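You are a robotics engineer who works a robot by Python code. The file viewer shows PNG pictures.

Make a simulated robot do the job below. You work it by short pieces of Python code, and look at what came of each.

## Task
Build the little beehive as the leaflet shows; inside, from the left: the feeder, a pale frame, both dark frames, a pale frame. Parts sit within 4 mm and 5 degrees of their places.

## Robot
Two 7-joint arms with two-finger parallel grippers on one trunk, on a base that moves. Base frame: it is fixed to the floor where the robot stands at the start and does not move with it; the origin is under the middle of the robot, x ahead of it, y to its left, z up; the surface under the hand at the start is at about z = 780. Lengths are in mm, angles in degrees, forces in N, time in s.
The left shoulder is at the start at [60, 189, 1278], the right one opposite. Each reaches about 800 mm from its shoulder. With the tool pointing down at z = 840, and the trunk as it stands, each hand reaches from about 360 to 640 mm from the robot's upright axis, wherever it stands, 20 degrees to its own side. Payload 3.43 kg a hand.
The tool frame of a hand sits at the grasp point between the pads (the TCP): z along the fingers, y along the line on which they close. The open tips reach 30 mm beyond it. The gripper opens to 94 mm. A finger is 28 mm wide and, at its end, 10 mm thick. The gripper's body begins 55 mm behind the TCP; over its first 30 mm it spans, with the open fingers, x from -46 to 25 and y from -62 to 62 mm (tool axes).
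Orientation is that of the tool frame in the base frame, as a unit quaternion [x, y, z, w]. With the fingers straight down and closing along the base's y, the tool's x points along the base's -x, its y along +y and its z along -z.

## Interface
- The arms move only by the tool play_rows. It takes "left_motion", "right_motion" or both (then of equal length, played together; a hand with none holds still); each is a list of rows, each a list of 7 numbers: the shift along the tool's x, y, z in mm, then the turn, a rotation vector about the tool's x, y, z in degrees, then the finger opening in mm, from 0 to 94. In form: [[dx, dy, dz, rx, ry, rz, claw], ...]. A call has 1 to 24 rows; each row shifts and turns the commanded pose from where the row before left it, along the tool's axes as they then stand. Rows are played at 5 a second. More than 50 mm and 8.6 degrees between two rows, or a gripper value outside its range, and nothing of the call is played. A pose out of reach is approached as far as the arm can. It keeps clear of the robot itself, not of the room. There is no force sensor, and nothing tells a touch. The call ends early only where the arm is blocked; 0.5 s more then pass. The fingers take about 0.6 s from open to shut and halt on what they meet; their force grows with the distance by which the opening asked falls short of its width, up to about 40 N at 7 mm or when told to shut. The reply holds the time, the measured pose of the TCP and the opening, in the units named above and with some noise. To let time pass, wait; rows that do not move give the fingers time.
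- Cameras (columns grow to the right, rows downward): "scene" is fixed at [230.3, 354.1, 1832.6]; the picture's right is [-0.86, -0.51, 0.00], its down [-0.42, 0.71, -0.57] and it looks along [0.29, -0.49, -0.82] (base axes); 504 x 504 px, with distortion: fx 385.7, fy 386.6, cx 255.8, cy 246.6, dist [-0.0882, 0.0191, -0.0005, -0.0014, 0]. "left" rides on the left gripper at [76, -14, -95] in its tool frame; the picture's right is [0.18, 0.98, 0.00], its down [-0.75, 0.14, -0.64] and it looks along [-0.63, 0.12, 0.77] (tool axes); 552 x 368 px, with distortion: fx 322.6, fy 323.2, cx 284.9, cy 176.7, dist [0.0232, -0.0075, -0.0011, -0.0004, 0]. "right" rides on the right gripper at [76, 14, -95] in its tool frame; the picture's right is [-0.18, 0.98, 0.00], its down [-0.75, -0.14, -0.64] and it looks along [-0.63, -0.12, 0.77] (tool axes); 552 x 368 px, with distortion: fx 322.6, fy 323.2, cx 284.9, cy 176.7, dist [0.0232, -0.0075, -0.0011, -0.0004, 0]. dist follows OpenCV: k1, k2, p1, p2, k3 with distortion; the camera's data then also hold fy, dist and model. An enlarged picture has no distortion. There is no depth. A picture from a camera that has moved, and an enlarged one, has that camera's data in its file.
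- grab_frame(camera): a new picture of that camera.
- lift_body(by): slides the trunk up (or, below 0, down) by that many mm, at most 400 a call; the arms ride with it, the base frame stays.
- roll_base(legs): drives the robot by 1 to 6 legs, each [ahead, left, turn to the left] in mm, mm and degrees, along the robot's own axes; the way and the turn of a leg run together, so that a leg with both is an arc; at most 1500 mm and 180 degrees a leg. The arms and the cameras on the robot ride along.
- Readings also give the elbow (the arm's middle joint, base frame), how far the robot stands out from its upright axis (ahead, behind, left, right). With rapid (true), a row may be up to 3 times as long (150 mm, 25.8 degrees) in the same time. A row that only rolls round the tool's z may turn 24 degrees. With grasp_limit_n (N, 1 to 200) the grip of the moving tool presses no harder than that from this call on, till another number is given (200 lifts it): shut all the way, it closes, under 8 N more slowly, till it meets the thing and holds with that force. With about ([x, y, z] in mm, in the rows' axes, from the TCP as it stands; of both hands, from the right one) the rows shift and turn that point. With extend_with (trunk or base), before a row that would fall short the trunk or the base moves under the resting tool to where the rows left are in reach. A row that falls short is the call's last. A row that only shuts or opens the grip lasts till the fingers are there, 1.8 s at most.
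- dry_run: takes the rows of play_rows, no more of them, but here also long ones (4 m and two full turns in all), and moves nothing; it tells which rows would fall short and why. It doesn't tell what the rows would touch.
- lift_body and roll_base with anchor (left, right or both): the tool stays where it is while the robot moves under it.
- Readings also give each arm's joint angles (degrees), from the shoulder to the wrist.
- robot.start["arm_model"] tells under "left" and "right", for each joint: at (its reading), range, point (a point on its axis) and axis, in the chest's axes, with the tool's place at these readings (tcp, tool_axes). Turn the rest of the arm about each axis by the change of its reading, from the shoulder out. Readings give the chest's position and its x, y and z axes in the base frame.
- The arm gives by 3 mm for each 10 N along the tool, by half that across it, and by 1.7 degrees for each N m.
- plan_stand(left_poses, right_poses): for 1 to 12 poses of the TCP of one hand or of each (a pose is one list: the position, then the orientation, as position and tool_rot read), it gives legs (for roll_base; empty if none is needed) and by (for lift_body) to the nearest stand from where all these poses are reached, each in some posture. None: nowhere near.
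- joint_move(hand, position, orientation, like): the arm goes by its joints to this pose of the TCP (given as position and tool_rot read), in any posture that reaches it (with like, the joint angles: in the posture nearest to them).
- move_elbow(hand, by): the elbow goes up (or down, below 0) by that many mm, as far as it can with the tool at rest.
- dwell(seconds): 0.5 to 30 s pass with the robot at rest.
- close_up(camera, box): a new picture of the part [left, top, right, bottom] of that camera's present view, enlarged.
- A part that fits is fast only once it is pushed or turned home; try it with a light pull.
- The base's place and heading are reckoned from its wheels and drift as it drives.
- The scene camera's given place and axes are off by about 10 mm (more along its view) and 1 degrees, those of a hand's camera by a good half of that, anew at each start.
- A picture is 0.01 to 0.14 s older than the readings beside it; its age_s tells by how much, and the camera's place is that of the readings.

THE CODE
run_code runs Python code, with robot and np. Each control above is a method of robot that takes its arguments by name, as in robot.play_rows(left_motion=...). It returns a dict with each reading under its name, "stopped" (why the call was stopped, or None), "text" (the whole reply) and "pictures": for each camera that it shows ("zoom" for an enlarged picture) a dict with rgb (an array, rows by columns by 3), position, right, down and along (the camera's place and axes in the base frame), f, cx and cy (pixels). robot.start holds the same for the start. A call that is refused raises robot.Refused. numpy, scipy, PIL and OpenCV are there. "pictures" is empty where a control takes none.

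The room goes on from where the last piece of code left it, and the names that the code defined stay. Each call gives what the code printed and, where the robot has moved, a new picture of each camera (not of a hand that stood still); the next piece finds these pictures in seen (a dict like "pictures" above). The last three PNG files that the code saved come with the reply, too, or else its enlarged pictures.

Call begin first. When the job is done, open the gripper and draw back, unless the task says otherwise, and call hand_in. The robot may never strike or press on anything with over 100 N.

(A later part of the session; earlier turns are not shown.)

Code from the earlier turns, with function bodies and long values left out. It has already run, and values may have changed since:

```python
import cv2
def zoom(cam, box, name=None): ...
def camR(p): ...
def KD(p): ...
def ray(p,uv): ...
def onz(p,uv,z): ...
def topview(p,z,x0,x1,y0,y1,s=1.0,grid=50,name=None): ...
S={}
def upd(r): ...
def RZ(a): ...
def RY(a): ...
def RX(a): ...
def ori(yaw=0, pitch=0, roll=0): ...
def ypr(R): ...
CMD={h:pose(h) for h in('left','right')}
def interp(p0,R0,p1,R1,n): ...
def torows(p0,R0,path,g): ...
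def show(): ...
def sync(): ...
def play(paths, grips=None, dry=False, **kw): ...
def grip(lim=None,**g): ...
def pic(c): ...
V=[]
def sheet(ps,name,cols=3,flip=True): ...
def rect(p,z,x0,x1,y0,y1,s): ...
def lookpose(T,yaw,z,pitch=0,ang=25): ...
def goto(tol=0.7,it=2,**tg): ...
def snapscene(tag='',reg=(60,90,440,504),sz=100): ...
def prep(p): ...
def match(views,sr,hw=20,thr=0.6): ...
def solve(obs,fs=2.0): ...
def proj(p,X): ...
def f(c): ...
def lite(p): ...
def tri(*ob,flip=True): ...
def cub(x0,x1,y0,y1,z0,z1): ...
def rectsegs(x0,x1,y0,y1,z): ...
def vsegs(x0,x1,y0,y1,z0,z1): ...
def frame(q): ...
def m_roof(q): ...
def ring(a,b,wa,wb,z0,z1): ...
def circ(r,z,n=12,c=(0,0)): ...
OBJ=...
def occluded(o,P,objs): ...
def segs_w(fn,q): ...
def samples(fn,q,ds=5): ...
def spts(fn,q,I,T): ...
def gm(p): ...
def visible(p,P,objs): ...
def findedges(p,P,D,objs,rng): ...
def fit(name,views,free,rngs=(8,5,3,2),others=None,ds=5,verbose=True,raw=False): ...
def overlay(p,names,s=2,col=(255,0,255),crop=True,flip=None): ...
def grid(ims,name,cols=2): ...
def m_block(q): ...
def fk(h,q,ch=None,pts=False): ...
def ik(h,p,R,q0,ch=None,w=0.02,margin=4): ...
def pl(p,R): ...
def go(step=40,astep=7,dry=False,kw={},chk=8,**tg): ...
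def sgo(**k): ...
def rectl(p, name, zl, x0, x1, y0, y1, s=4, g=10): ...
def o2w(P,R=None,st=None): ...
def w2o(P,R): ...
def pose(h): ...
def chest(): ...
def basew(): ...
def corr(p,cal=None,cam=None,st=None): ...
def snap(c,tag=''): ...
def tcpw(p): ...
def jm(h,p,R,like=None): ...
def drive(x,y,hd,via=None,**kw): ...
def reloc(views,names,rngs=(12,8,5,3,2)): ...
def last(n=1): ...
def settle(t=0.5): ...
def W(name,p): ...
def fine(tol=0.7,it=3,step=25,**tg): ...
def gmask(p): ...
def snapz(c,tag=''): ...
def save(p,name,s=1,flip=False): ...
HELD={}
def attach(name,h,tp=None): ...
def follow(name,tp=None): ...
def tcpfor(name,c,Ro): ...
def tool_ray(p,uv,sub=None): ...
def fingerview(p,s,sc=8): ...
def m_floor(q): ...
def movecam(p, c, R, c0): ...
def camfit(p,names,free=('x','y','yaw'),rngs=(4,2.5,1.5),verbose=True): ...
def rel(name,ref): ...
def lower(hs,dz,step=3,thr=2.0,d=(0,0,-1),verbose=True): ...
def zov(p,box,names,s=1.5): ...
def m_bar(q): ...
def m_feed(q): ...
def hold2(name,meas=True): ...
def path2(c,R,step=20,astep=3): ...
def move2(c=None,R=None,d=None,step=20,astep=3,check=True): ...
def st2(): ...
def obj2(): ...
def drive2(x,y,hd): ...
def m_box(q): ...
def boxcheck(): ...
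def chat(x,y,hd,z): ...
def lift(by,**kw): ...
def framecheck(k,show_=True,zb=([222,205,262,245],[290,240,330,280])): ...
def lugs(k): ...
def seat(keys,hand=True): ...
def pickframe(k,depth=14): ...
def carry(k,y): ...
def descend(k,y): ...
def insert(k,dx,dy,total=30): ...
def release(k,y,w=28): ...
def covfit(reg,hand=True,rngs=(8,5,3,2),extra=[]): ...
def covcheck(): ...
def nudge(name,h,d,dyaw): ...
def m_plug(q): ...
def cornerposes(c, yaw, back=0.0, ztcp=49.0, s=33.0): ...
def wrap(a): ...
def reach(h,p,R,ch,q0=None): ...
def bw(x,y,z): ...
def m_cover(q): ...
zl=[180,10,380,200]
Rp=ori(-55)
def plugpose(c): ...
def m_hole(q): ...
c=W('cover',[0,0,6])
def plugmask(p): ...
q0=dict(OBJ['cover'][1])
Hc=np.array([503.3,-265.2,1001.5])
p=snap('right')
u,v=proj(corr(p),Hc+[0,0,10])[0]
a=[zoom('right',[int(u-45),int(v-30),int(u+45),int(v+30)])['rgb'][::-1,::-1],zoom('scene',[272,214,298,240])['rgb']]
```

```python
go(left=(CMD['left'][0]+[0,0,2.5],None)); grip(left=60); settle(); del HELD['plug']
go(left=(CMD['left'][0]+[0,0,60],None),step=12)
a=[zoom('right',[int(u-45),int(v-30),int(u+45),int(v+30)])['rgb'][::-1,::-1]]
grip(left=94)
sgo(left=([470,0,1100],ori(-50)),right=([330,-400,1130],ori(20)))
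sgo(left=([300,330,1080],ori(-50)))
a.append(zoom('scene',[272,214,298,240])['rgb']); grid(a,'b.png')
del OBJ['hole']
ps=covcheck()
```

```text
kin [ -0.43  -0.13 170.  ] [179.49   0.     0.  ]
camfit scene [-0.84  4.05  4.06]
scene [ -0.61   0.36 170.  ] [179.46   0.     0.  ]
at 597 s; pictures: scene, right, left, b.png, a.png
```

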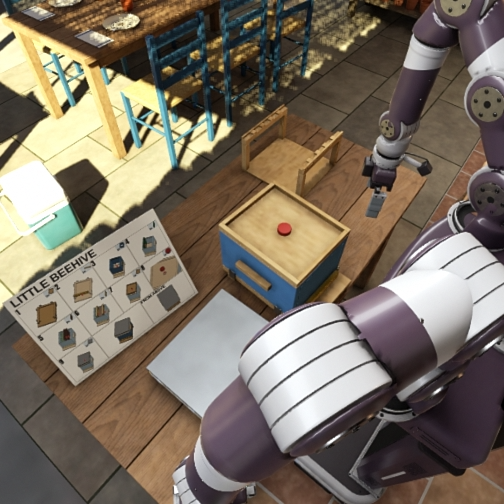

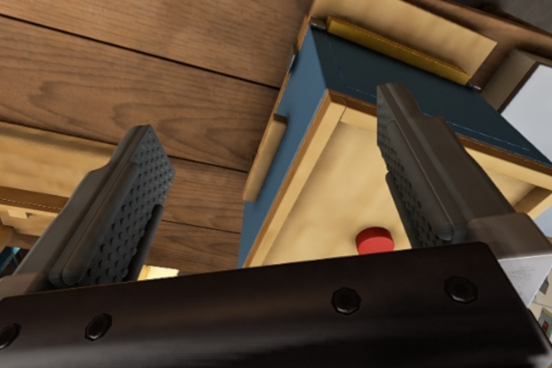

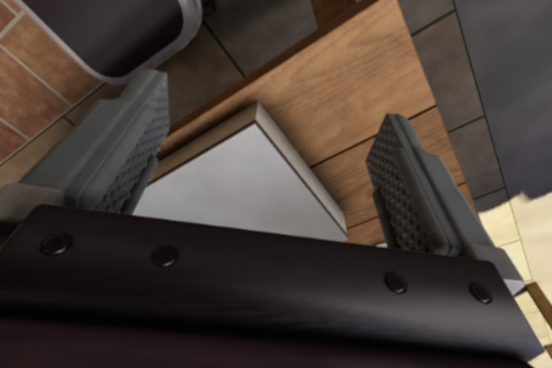

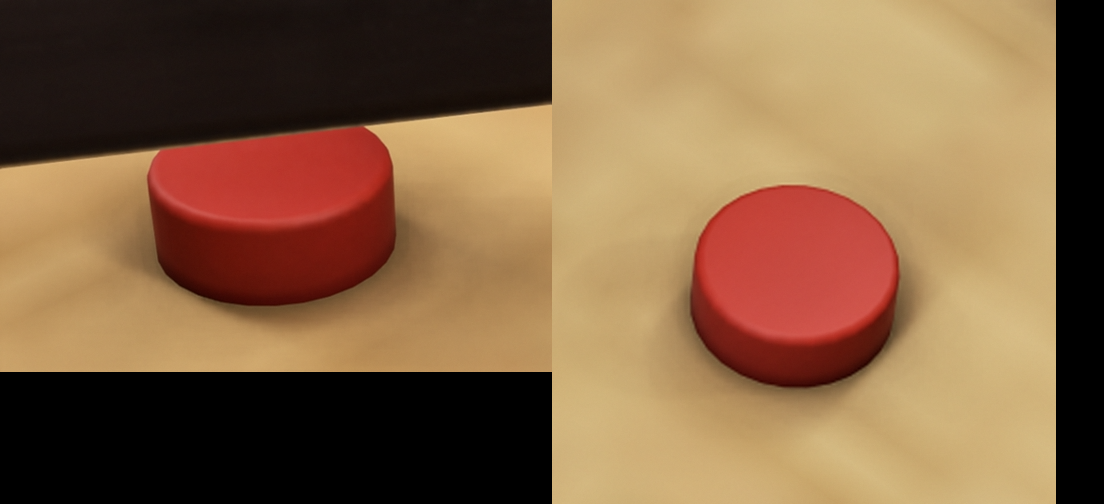

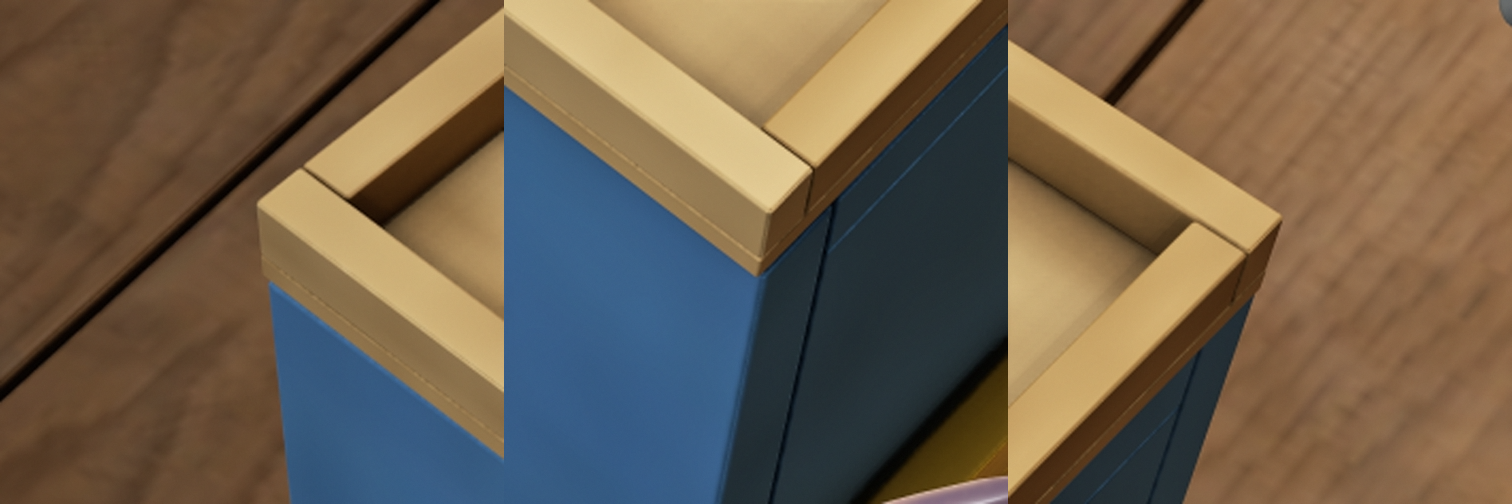

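```python
c=W('cover',[0,0,-2]); OBJ['plug'][1].update(x=c[0],y=c[1],z=c[2],rx=0,ry=0)
Rd=ori(-6)
sgo(left=([440,150,980],Rd)); grip(left=0)
sgo(left=(W('roof',[0,0,61.3+42]),Rd)); settle()
lower(['left'],14,3.5,thr=2.5)
go(left=(CMD['left'][0]-[0,0,3],None)); print(pose('left')[0]-CMD['left'][0])
p0=pose('left')[0]; dl=RZ(-6.2).apply([0,1,0])
a=[pic('left')['rgb'][::-1,::-1]]
go(left=(CMD['left'][0]+dl*20,None),step=4,chk=15); settle(); print(pose('left')[0]-p0,pose('left')[0]-CMD['left'][0])
a.append(pic('left')['rgb'][::-1,::-1]); grid(a,'a.png')
s=snapscene(reg=(140,280,310,440)); ps=camfit(len(V)-1,['box','floor'],free=('x','y'))
save(zov(ps,[140,280,310,440],['roof'],1.6),'b.png')
```

```text
3.5 ('l', array([493.9,  64.8, 881.7]), array([-0.8,  0.6, -0.5]), array([ 0.2,  0.2, -0. ]))
7.0 ('l', array([494.5,  64.2, 877.3]), array([-0.2, -0. , -1.4]), array([ 0.2,  0.2, -0. ]))
10.5 ('l', array([493.6,  64.9, 873.2]), array([-1.1,  0.7, -2. ]), array([ 0.2,  0.2, -0. ]))
14.0 ('l', array([492.7,  63.8, 871.5]), array([-2. , -0.4, -0.2]), array([0.4, 0.2, 0.1]))
[0.43 1.08 6.52]
[ 2.22 16.56  0.9 ] [ 0.48 -2.24  7.42]
camfit scene [-0.25  1.94  0.  ]
at 606 s; pictures: scene, left, a.png, b.png
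```

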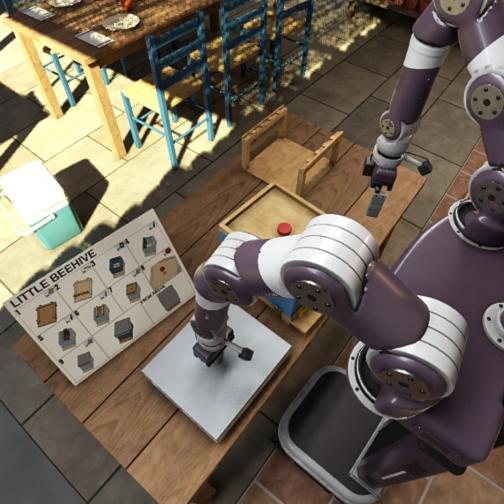

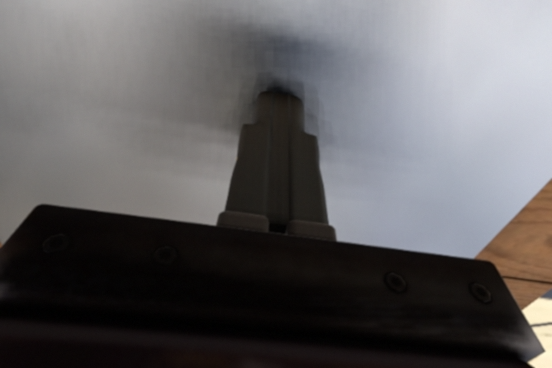

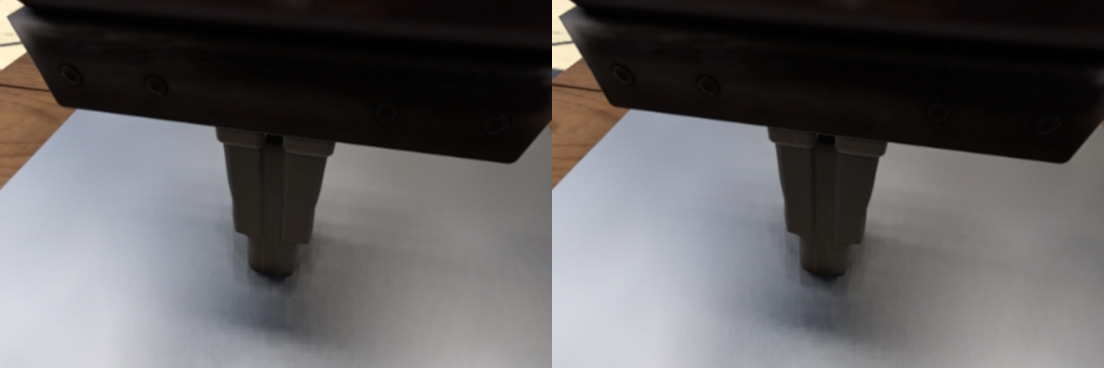

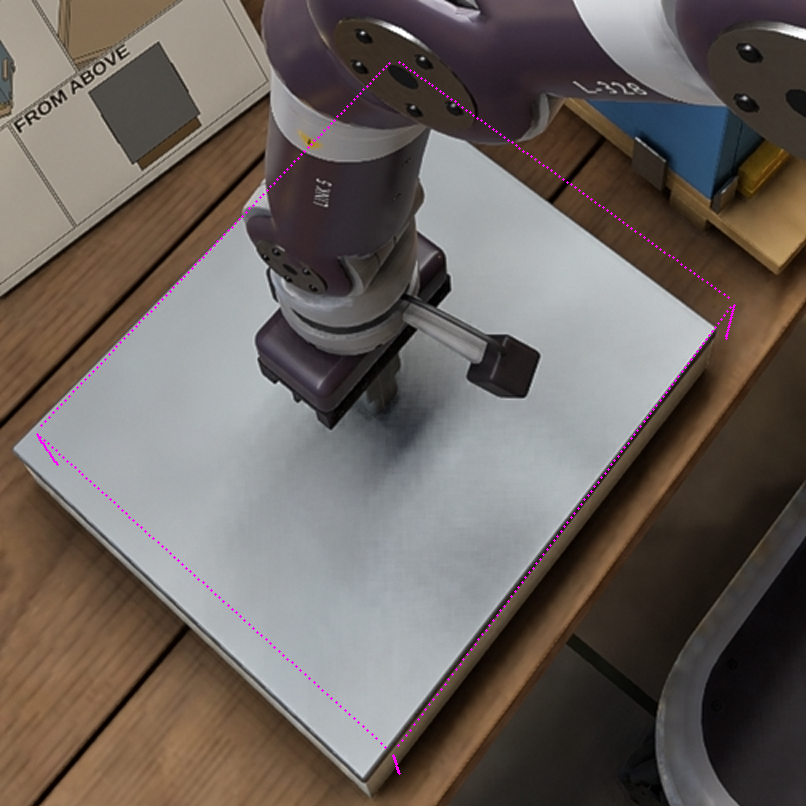

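```python
go(left=(CMD['left'][0]+dl*33,None),step=4,chk=15); settle(); d=pose('left')[0]-p0; print(d)
go(left=(CMD['left'][0]+[0,0,12],None),chk=15); sync(); go(left=(CMD['left'][0]+[0,0,70],None))
OBJ['roof'][1]['x']+=d[0]; OBJ['roof'][1]['y']+=d[1]
grip(left=94)
cp=cornerposes(W('roof',[0,0,0]),OBJ['roof'][1]['yaw'],back=25,ztcp=150)
sgo(left=([560,200,960],ori(-80)))
sgo(left=cp['left'])
sgo(right=([360,-220,1110],ori(35)))
sgo(right=(cp['right'][0]+[0,0,170],cp['right'][1])); show()
sgo(right=cp['right']); settle(); show()
snapz('left');snapz('right'); s=snapscene(reg=(130,280,310,460)); n=len(V)
q0=dict(OBJ['roof'][1]); RF={}
for h,i in(('left',n-3),('right',n-2),('scene',n-1)):
    OBJ['roof']=(m_roof,dict(q0)); RF[h]=fit('roof',[i],['x','y','yaw'],rngs=(6,4,2.5,1.5))
grid([overlay(i,['roof'],1.5) for i in(n-3,n-2)],'a.png')
```

```text
[ 7.11 51.58  0.8 ]
left [637.1 242.8 926.1] [-141.47    0.25    0.04] g 93.8 j [27.4, 82.9, 25.0, 27.6, 0.1, 44.5, -161.0] err [-1.2 -1.7 -2.6]
right [ 362.3  -18.6 1096.4] [38.53  0.04  0.11] g 94.2 j [-55.6, 53.9, -9.6, 117.3, 0.1, 18.1, 9.1] err [ 1.8 -2.7 -2.3]
t 620.0 base [69.9, -106.0, -9.0] chest [71.8, -106.0, 1364.6]
left [637.9 242.8 927.4] [-141.47    0.25    0.04] g 93.8 j [27.4, 82.9, 25.0, 27.6, 0.1, 44.5, -161.0] err [-0.4 -1.7 -1.3]
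right [361.  -15.5 927.5] [38.63  0.15  0.07] g 94.2 j [-56.0, 79.5, -3.3, 97.3, 0.1, 6.3, 9.4] err [ 0.5  0.4 -1.2]
t 622.0 base [69.9, -106.0, -9.0] chest [71.8, -105.9, 1364.5]
roof {'x': 497.9, 'y': 115.0, 'z': 778.7, 'yaw': 82.1, 'L': 300.0, 'W': 259.5, 'h': 61.3}
   [(44, 0.2)]
roof {'x': 500.6, 'y': 110.8, 'z': 778.7, 'yaw': 82.3, 'L': 300.0, 'W': 259.5, 'h': 61.3}
   [(46, 0.2)]
roof {'x': 499.8, 'y': 111.1, 'z': 778.7, 'yaw': 82.9, 'L': 300.0, 'W': 259.5, 'h': 61.3}
   [(141, 0.1)]
at 622 s; pictures: scene, right, left, a.png
```

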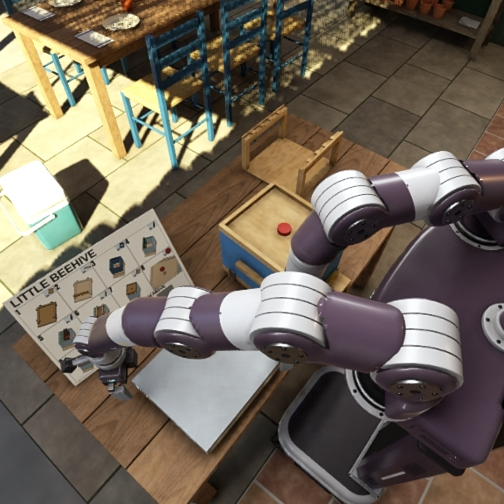

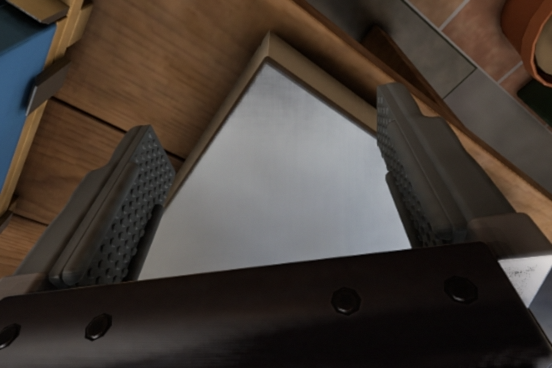

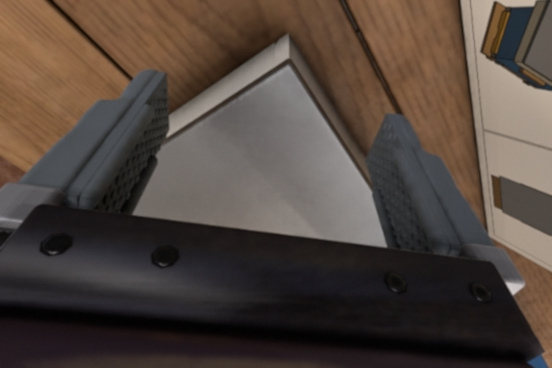

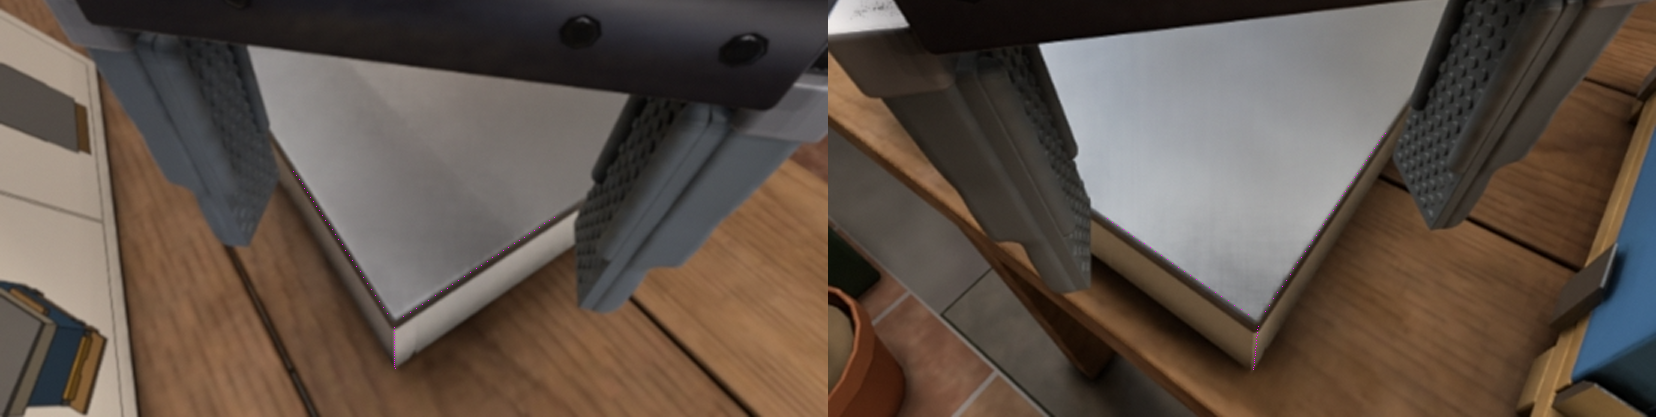

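```python
def cp_h(h,**k):
    q=RF[h]; c=np.array([q['x'],q['y'],q['z']]); sg=1 if h=='left' else -1
    apex=RZ(q['yaw']).apply([150*sg,-129.75*sg,0])+c; yaw=82.7
    return cornerposes(apex-RZ(yaw).apply([150*sg,-129.75*sg,0]),yaw,s=31.5,**k)[h]
OBJ['roof']=(m_roof,dict(RF['scene']))
sync(); go(left=cp_h('left',back=12,ztcp=150),right=cp_h('right',back=12,ztcp=150)); settle()
lift(-60); show()
fine(left=cp_h('left',back=12,ztcp=88),right=cp_h('right',back=12,ztcp=88),it=1)
lift(-45); settle(); show()
snapz('left');snapz('right')
grid([overlay(i,['roof'],1.5) for i in last(2)],'a.png')
```

```text
chest [71.0, -105.6, 1304.6] [-877.0, 113.0]
left [632.4 234.  868.4] [-142.31   -0.07    0.14] g 93.8 j [26.5, 78.6, 29.0, 30.7, 0.0, 41.4, -161.0] err [0. 0. 0.]
right [366.4 -10.2 868.7] [37.8  -0.11  0.04] g 94.2 j [-55.8, 78.9, -1.9, 94.7, 0.1, 8.2, 10.0] err [0. 0. 0.]
t 625.0 base [69.9, -106.0, -9.0] chest [71.0, -105.6, 1304.6]
fine 0 {'left': (array([-0.29,  0.52, -2.08]), array([-0.07, -0.15,  0.1 ])), 'right': (array([ 0.63,  0.69, -0.08]), array([-0.04,  0.11,  0.1 ]))}
chest [71.5, -105.6, 1261.6] [-832.0, 158.0]
left [630.5 233.2 821.7] [-142.2    -0.07    0.14] g 93.8 j [26.6, 79.5, 29.0, 30.0, 0.0, 41.3, -161.1] err [ 0.2  0.1 -0.1]
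right [367.7  -9.8 822.1] [37.8  -0.11  0.04] g 94.2 j [-55.8, 79.4, -1.3, 93.0, 0.2, 8.7, 10.0] err [ 0.1  0.1 -0.2]
t 627.8 base [69.9, -106.0, -9.0] chest [71.7, -105.5, 1261.6]
at 628 s; pictures: scene, right, left, a.png
```

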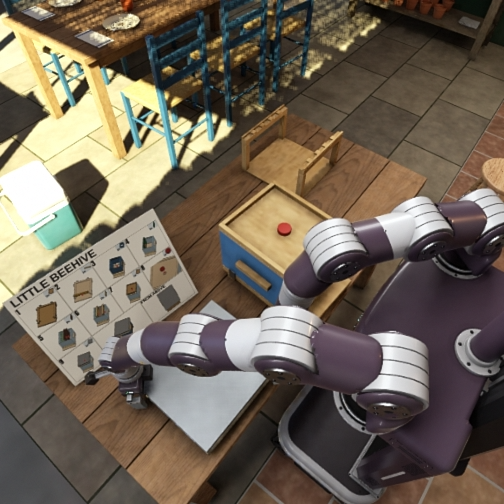

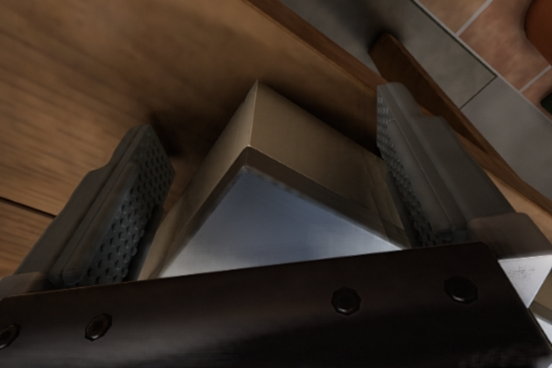

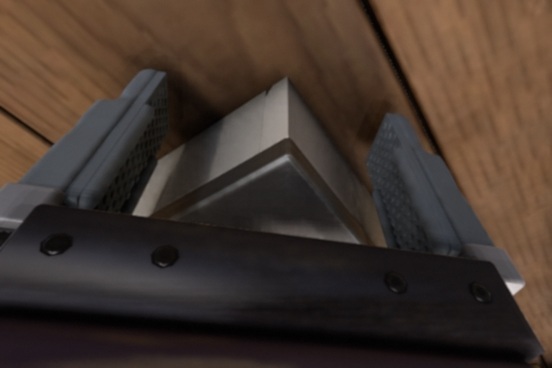

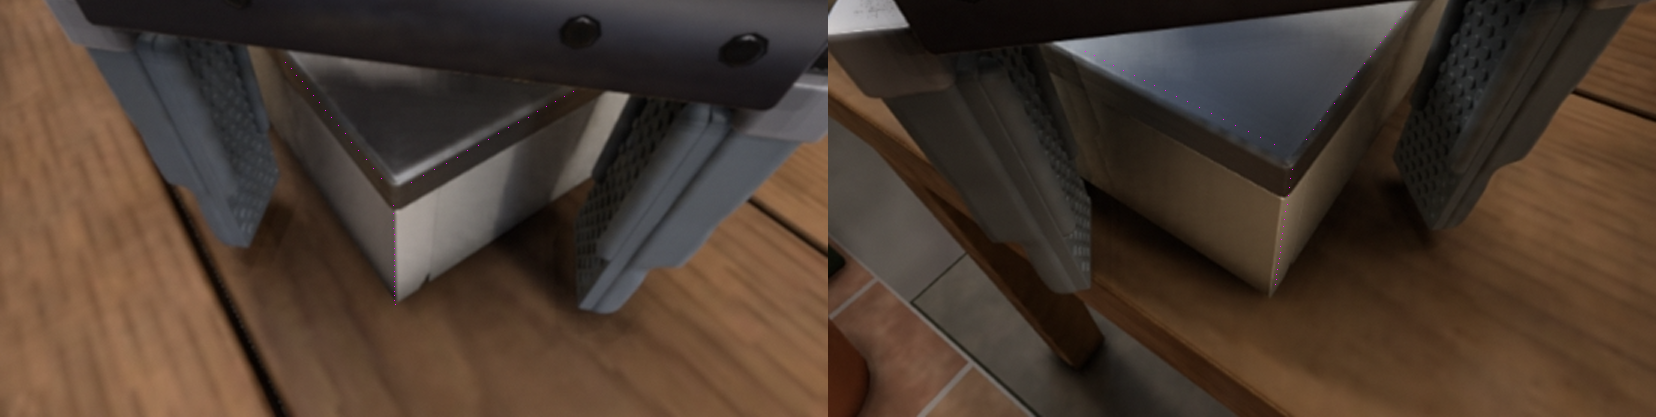

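```python
import inspect
show()
print(CMD)
```

```text
left [630.5 233.2 821.7] [-142.2    -0.07    0.14] g 93.8 j [26.6, 79.5, 29.0, 30.0, 0.0, 41.3, -161.1] err [ 0.2  0.1 -0.1]
right [367.7  -9.8 822.1] [37.8  -0.11  0.04] g 94.2 j [-55.8, 79.4, -1.3, 93.0, 0.2, 8.7, 10.0] err [ 0.1  0.1 -0.2]
t 627.8 base [69.9, -106.0, -9.0] chest [71.7, -105.5, 1261.6]
{'left': (array([630.34, 233.1 , 821.8 ]), Rotation.from_matrix(array([[ 0.79,  0.61,  0.  ],
                            [ 0.61, -0.79, -0.  ],
                            [-0.  ,  0.  , -1.  ]]))), 'right': (array([367.61,  -9.86, 822.3 ]), Rotation.from_matrix(array([[-0.79, -0.61, -0.  ],
                            [-0.61,  0.79, -0.  ],
                            [ 0.  ,  0.  , -1.  ]])))}
at 628 s; pictures: none, as the robot has not moved
```

```python
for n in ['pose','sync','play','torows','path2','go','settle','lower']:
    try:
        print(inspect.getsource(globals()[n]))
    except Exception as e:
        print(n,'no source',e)
ps=[snap(c) for c in ('scene','left','right')]
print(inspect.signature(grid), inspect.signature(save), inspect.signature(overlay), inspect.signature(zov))
from PIL import Image
for p in ps: Image.fromarray(p['rgb']).resize((p['rgb'].shape[1]*2,p['rgb'].shape[0]*2)).save(p['cam']+'_now.png')
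```

```text
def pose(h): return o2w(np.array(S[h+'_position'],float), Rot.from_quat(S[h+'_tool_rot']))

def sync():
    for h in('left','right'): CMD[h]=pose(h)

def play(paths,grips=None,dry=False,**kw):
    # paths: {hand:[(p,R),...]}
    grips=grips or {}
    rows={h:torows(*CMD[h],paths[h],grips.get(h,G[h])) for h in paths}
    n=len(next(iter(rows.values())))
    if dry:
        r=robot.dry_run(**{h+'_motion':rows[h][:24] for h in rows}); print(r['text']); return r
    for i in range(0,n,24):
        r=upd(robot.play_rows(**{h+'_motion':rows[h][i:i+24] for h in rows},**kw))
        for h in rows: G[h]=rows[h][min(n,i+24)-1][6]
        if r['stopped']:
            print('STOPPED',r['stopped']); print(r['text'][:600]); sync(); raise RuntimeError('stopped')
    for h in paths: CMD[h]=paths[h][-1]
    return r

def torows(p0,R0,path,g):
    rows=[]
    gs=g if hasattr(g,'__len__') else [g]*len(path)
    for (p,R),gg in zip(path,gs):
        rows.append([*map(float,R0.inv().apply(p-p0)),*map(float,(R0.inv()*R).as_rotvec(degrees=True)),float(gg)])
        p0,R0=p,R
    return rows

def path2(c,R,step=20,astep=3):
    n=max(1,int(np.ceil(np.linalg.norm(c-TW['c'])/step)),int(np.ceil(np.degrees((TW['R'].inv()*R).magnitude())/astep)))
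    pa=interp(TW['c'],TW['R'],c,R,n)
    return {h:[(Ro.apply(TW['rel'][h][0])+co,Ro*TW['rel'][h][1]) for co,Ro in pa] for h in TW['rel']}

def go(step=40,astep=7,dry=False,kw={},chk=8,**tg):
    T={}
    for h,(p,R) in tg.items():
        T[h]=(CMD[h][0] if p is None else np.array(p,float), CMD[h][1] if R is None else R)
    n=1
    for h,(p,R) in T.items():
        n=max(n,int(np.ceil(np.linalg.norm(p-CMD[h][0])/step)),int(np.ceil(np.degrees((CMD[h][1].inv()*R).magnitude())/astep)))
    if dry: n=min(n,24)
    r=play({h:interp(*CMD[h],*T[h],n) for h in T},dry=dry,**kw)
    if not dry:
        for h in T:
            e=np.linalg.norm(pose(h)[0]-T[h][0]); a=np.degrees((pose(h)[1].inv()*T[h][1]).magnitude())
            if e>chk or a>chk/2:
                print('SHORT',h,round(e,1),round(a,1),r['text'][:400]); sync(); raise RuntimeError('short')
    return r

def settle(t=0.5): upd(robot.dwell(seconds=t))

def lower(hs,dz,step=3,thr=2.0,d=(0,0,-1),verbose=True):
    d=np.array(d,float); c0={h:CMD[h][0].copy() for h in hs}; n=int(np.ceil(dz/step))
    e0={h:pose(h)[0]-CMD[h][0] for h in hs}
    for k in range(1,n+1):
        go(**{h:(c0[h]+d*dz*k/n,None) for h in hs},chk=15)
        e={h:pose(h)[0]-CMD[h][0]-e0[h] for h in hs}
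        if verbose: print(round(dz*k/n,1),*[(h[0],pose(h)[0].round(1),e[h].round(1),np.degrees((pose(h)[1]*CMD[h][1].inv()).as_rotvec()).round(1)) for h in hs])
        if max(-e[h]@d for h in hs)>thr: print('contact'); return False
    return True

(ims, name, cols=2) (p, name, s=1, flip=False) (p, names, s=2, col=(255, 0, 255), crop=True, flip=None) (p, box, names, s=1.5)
at 628 s; pictures: scene_now.png, left_now.png, right_now.png
```

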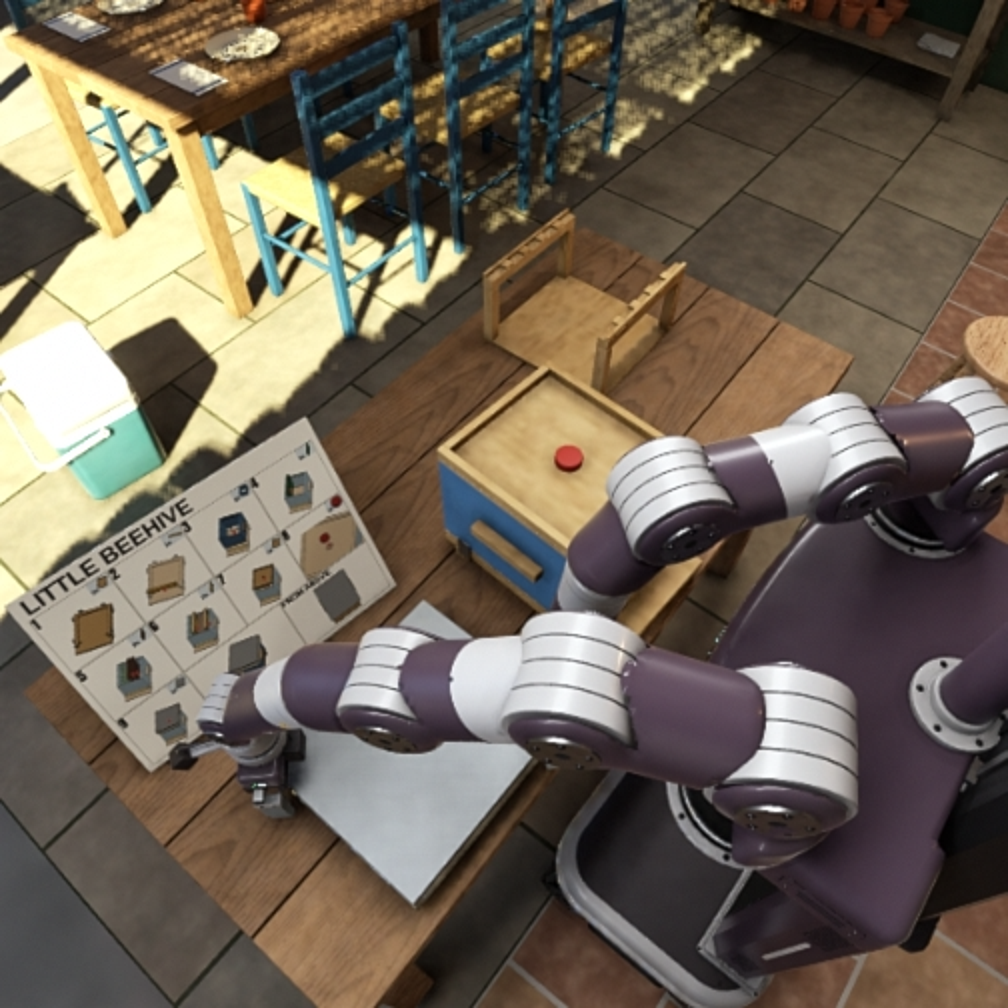

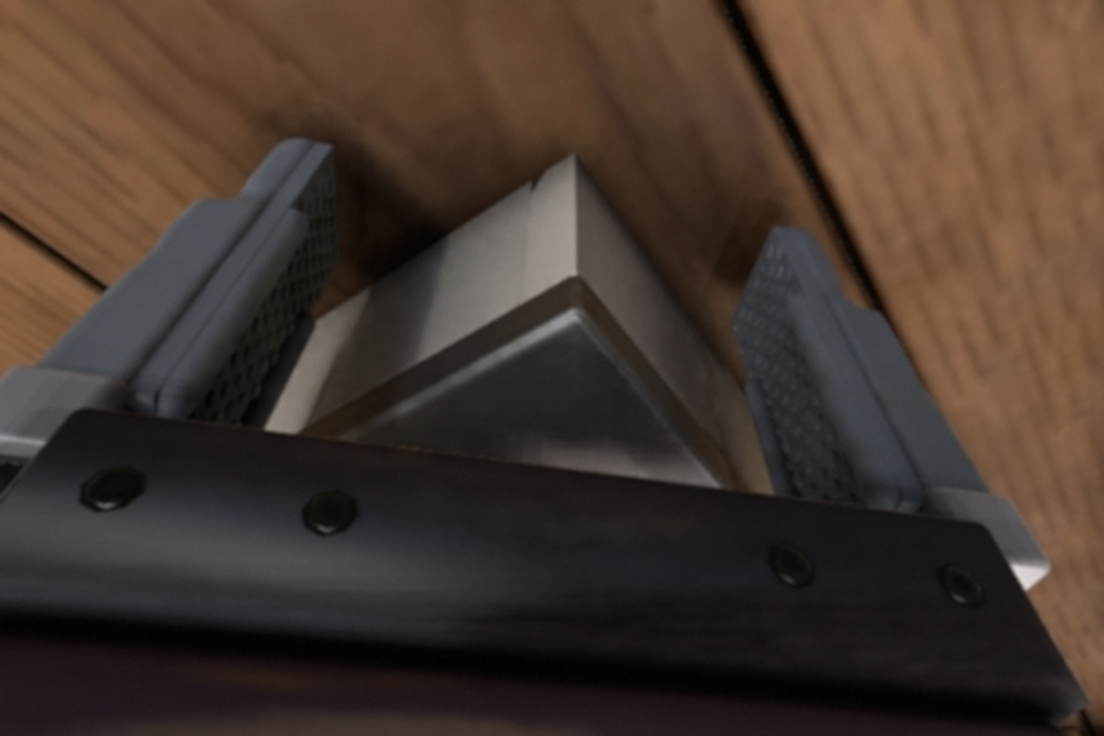

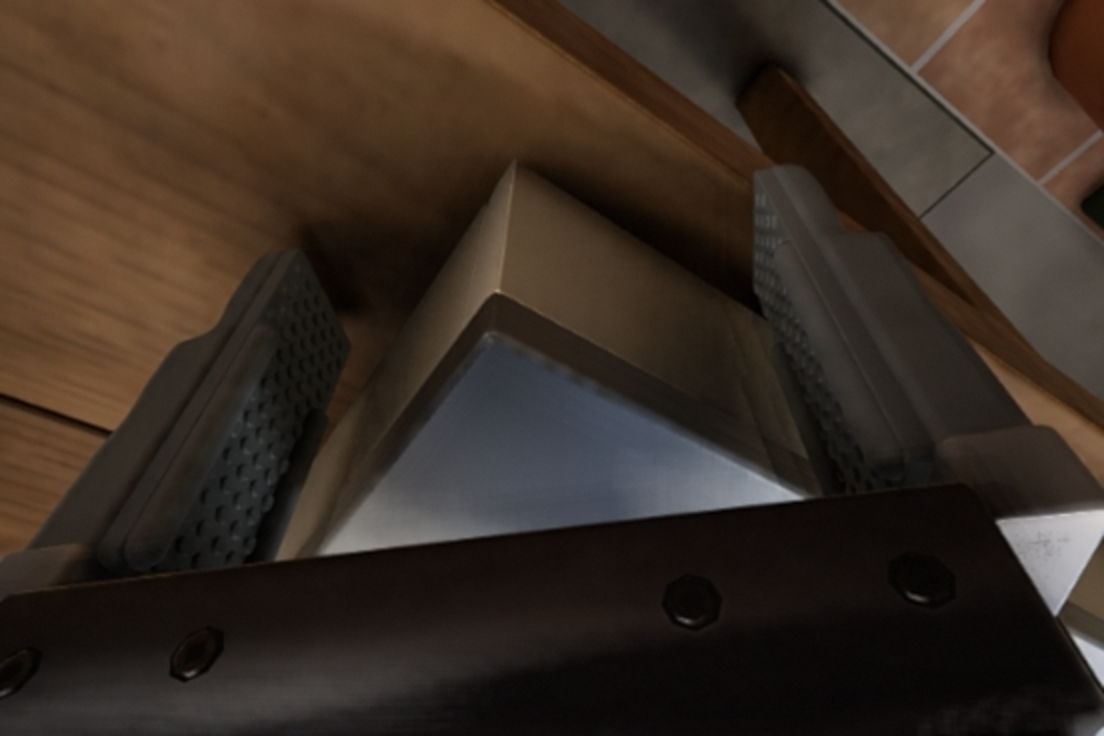

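```python
def squeeze(dd,step=2,thr=None):
    n=max(1,int(np.ceil(abs(dd)/step)))
    u=CMD['right'][0]-CMD['left'][0]; u[2]=0; u/=np.linalg.norm(u)
    for k in range(n):
        go(left=(CMD['left'][0]+u*dd/n,None),right=(CMD['right'][0]-u*dd/n,None),chk=16)
        el=pose('left')[0]-CMD['left'][0]; er=pose('right')[0]-CMD['right'][0]
        D=np.linalg.norm(pose('left')[0]-pose('right')[0]); Dc=np.linalg.norm(CMD['left'][0]-CMD['right'][0])
        print(round(Dc,1),round(D,1),'lagL',round(-el@u,1),'lagR',round(er@u,1),el.round(1),er.round(1),*[np.degrees((pose(h)[1]*CMD[h][1].inv()).as_rotvec()).round(1) for h in('left','right')],S['left_grip_width'],S['right_grip_width'])
        if thr is not None and D-Dc>thr: print('contact'); break
squeeze(14,thr=3)
```

```text
353.9 353.0 lagL 0.5 lagR -1.3 [ 0.6  0.  -0.7] [ 0.4  1.5 -0.7] [ 0.  -0.1 -0.1] [0. 0. 0.] 93.8 94.2
349.9 348.0 lagL -0.3 lagR -1.5 [-1.   0.6 -0.1] [ 0.5  1.8 -0.4] [ 0.  -0.1 -0.1] [0. 0. 0.] 93.8 94.2
345.9 345.3 lagL 0.2 lagR -0.7 [ 0.5 -0.3  1.2] [-0.   1.1  0.4] [ 0.  -0.1 -0.1] [0. 0. 0.] 93.8 94.2
341.9 341.8 lagL 0.4 lagR -0.4 [-0.4  1.  -0.4] [ 0.5  0.1 -1.1] [ 0.  -0.1 -0.1] [0. 0. 0.] 93.8 94.2
337.9 335.5 lagL -0.4 lagR -2.0 [-0.7  0.2 -1.1] [ 1.3  1.5 -0.2] [ 0.  -0.1  0. ] [0. 0. 0.] 93.8 94.2
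333.9 336.4 lagL 1.6 lagR 0.9 [1.6 0.7 0.3] [-1.6  0.4 -0.3] [ 0.  -0.1  0. ] [-0.  -0.  -0.2] 93.8 94.2
329.9 332.9 lagL 1.5 lagR 1.6 [1.4 0.7 0.7] [-1.8 -0.4 -0.2] [ 0.  -0.1 -0.1] [-0.  -0.  -0.4] 94.0 94.2
contact
at 632 s; pictures: scene, right, left
```

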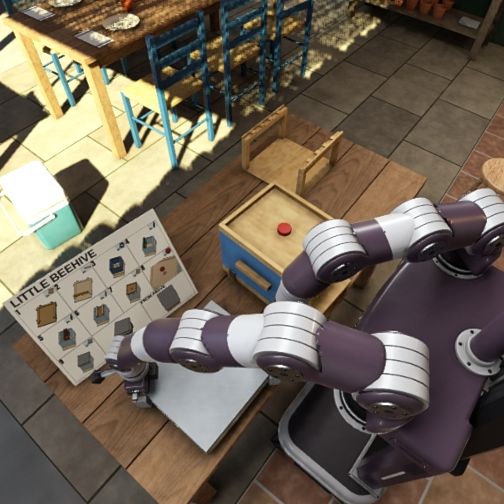

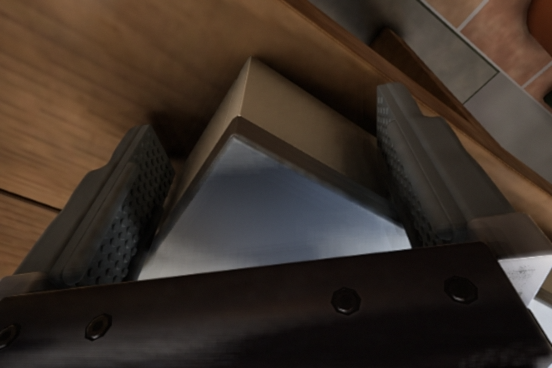

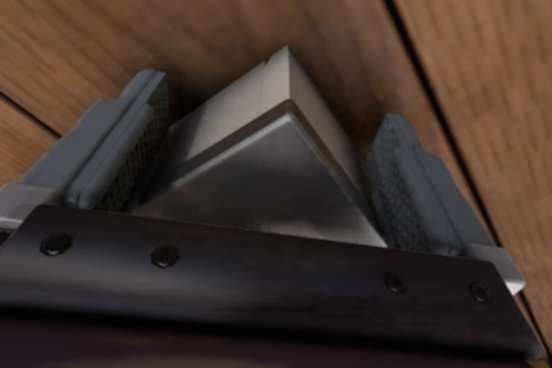

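```python
squeeze(4.5,step=1.5,thr=10)
settle(0.5)
print(pose('left')[0]-CMD['left'][0],pose('right')[0]-CMD['right'][0],S['left_grip_width'],S['right_grip_width'])
```

```text
326.9 332.8 lagL 2.9 lagR 3.0 [2.5 1.6 0.8] [-2.9 -1.3 -0.3] [ 0.1 -0.2 -0.1] [-0.  -0.  -0.4] 94.0 94.2
323.9 332.8 lagL 4.4 lagR 4.5 [3.6 2.6 0.9] [-3.9 -2.4 -0.5] [ 0.1 -0.3 -0.2] [-0.1 -0.  -0.4] 94.0 94.3
320.9 332.8 lagL 5.9 lagR 6.0 [4.7 3.7 0.9] [-5.  -3.5 -0.6] [ 0.  -0.4 -0.2] [-0.1 -0.  -0.2] 94.0 94.2
contact
[4.79 3.45 1.  ] [-4.89 -3.46 -0.7 ] 94.0 94.2
at 633 s; pictures: scene
```

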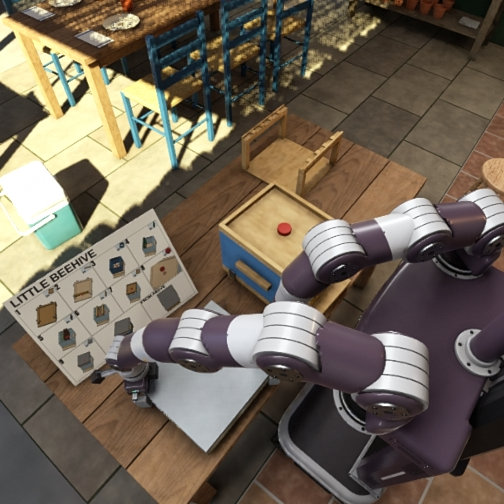

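```python
ref0={h:snap(h) for h in('left','right')}
print(OBJ['roof'][1])
hold2('roof',meas=False)
for k in range(4):
    move2(d=[0,0,3],step=3,check=False)
settle(1.0); st2()
cur={h:snap(h) for h in('left','right')}
def diffpic(ref,cur,name='diff.png'):
    ims=[]
    for h in('left','right'):
        a=ref[h]['rgb'].astype(float).mean(2); b=cur[h]['rgb'].astype(float).mean(2)
        im=np.stack([a,b,b],2); im=np.clip(im*1.8,0,255).astype(np.uint8)
        ims.append(np.array(Image.fromarray(im[0:300,110:450]).resize((680,600),Image.BICUBIC)))
    Image.fromarray(np.hstack(ims)).save(name)
diffpic(ref0,cur)
```

```text
{'x': 499.84187411601806, 'y': 111.1190477985192, 'z': np.float64(778.6805081170417), 'yaw': 82.86164857981252, 'L': 300.04597689477754, 'W': 259.5, 'h': 61.262563864544965}
cmd [499.8 111.1 781.7] ('l', array([ 4.8,  1.9, -0.2]), array([ 0.1, -0.3, -0.3]), 94.0) ('r', array([-4.4, -3.2, -3.3]), array([-0.1, -0. , -0.2]), 94.3) dist 331.1
cmd [499.8 111.1 784.7] ('l', array([4.8, 2.6, 0.5]), array([-0.1, -0.5, -0.2]), 94.0) ('r', array([-4.5, -4.2, -6. ]), array([-0.1, -0. , -0.2]), 94.3) dist 332.3
cmd [499.8 111.1 787.7] ('l', array([ 4.3,  3.2, -1.2]), array([ 0.2, -0.4, -0.4]), 94.0) ('r', array([-5.8, -4.4, -4.7]), array([-0.1,  0.1, -0.2]), 94.3) dist 333.4
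cmd [499.8 111.1 790.7] ('l', array([5.8, 1.8, 0.4]), array([ 0.2, -0.4, -0.4]), 94.0) ('r', array([-6.2, -3.7, -5.6]), array([-0.1,  0.1, -0.2]), 94.3) dist 333.5
cmd [499.8 111.1 790.7] ('l', array([6. , 1.8, 0.2]), array([ 0.2, -0.4, -0.4]), 94.0) ('r', array([-6. , -3.7, -5.7]), array([-0.1,  0.1, -0.2]), 94.3) dist 333.5
at 637 s; pictures: scene, right, left, diff.png
```

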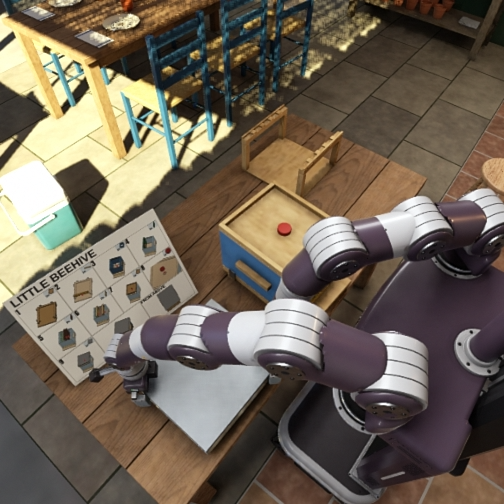

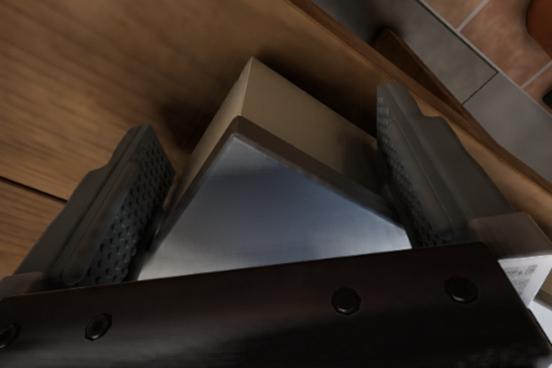

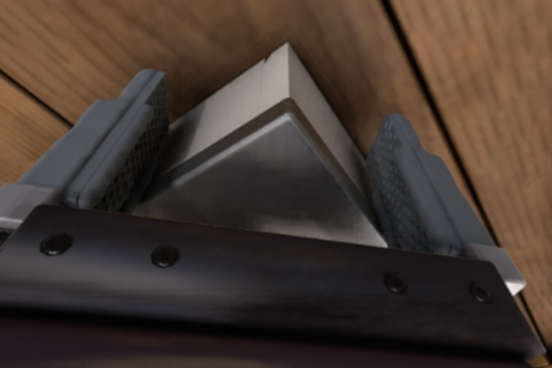

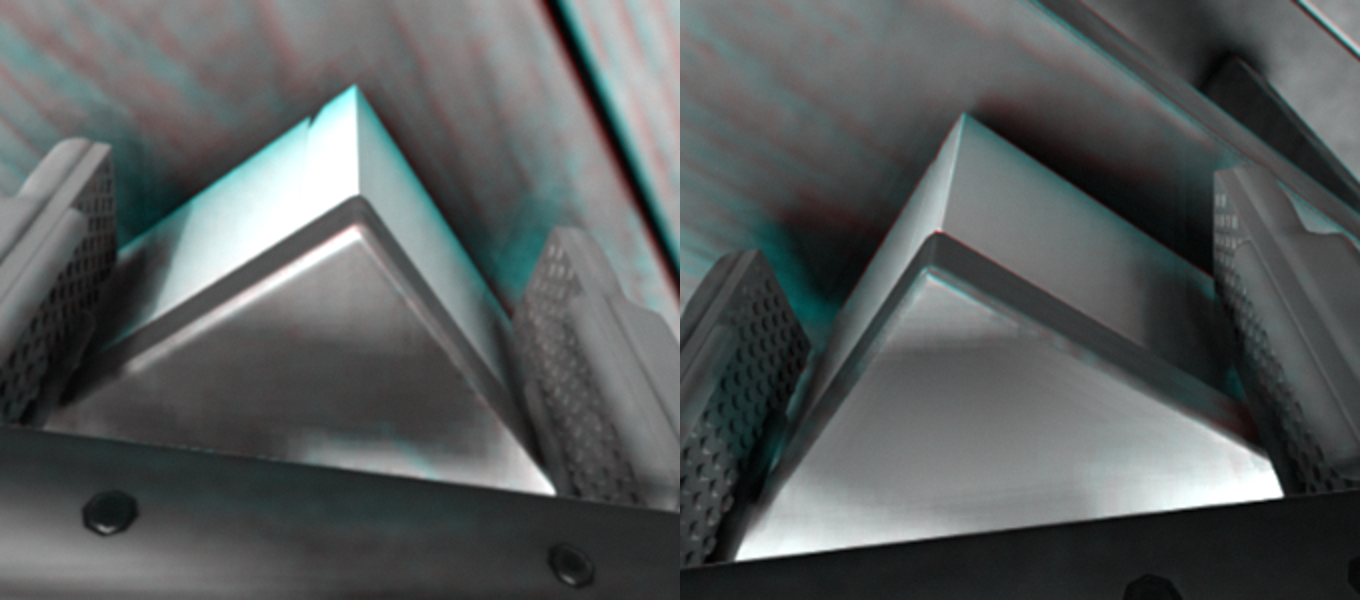

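```python
for k in range(4):
    move2(d=[0,0,3],step=3,check=False)
settle(1.0); st2(); show()
cur={h:snap(h) for h in('left','right')}
diffpic(ref0,cur)
```

```text
cmd [499.8 111.1 793.7] ('l', array([4., 3., 0.]), array([ 0.2, -0.5, -0.1]), 94.0) ('r', array([-3.8, -3. , -5.7]), array([-0.1, -0. , -0.1]), 94.3) dist 330.7
cmd [499.8 111.1 796.7] ('l', array([2.8, 4. , 0.3]), array([ 0.2, -0.4, -0.2]), 94.0) ('r', array([-5.8, -4.3, -4.5]), array([-0.1, -0. , -0.2]), 94.3) dist 332.8
cmd [499.8 111.1 799.7] ('l', array([ 4.7,  3.6, -0.8]), array([ 0.2, -0.4,  0. ]), 94.0) ('r', array([-5.7, -4.5, -5.4]), array([-0.1,  0.1, -0.1]), 94.3) dist 333.9
cmd [499.8 111.1 802.7] ('l', array([4.3, 4.1, 0. ]), array([ 0.2, -0.4, -0.2]), 94.0) ('r', array([-3.6, -4.2, -3.4]), array([-0.1, -0. , -0.1]), 94.3) dist 332.3
cmd [499.8 111.1 802.7] ('l', array([ 4.5,  4.2, -0.2]), array([ 0. , -0.5, -0.2]), 94.0) ('r', array([-3.4, -4.1, -3.5]), array([-0.1,  0.1, -0.1]), 94.3) dist 332.3
left [621.2 224.8 845.6] [-142.42   -0.36    0.36] g 94.0 j [25.9, 69.0, 35.9, 37.1, 0.2, 37.4, -160.5] err [ 4.5  4.2 -0.2]
right [377.8  -1.4 842.8] [37.69 -0.25 -0.04] g 94.3 j [-55.7, 76.7, -1.7, 93.5, -0.6, 11.6, 10.9] err [-3.4 -4.1 -3.5]
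t 640.1 base [69.9, -106.0, -9.0] chest [71.7, -104.5, 1262.1]
at 640 s; pictures: scene, right, left, diff.png
```

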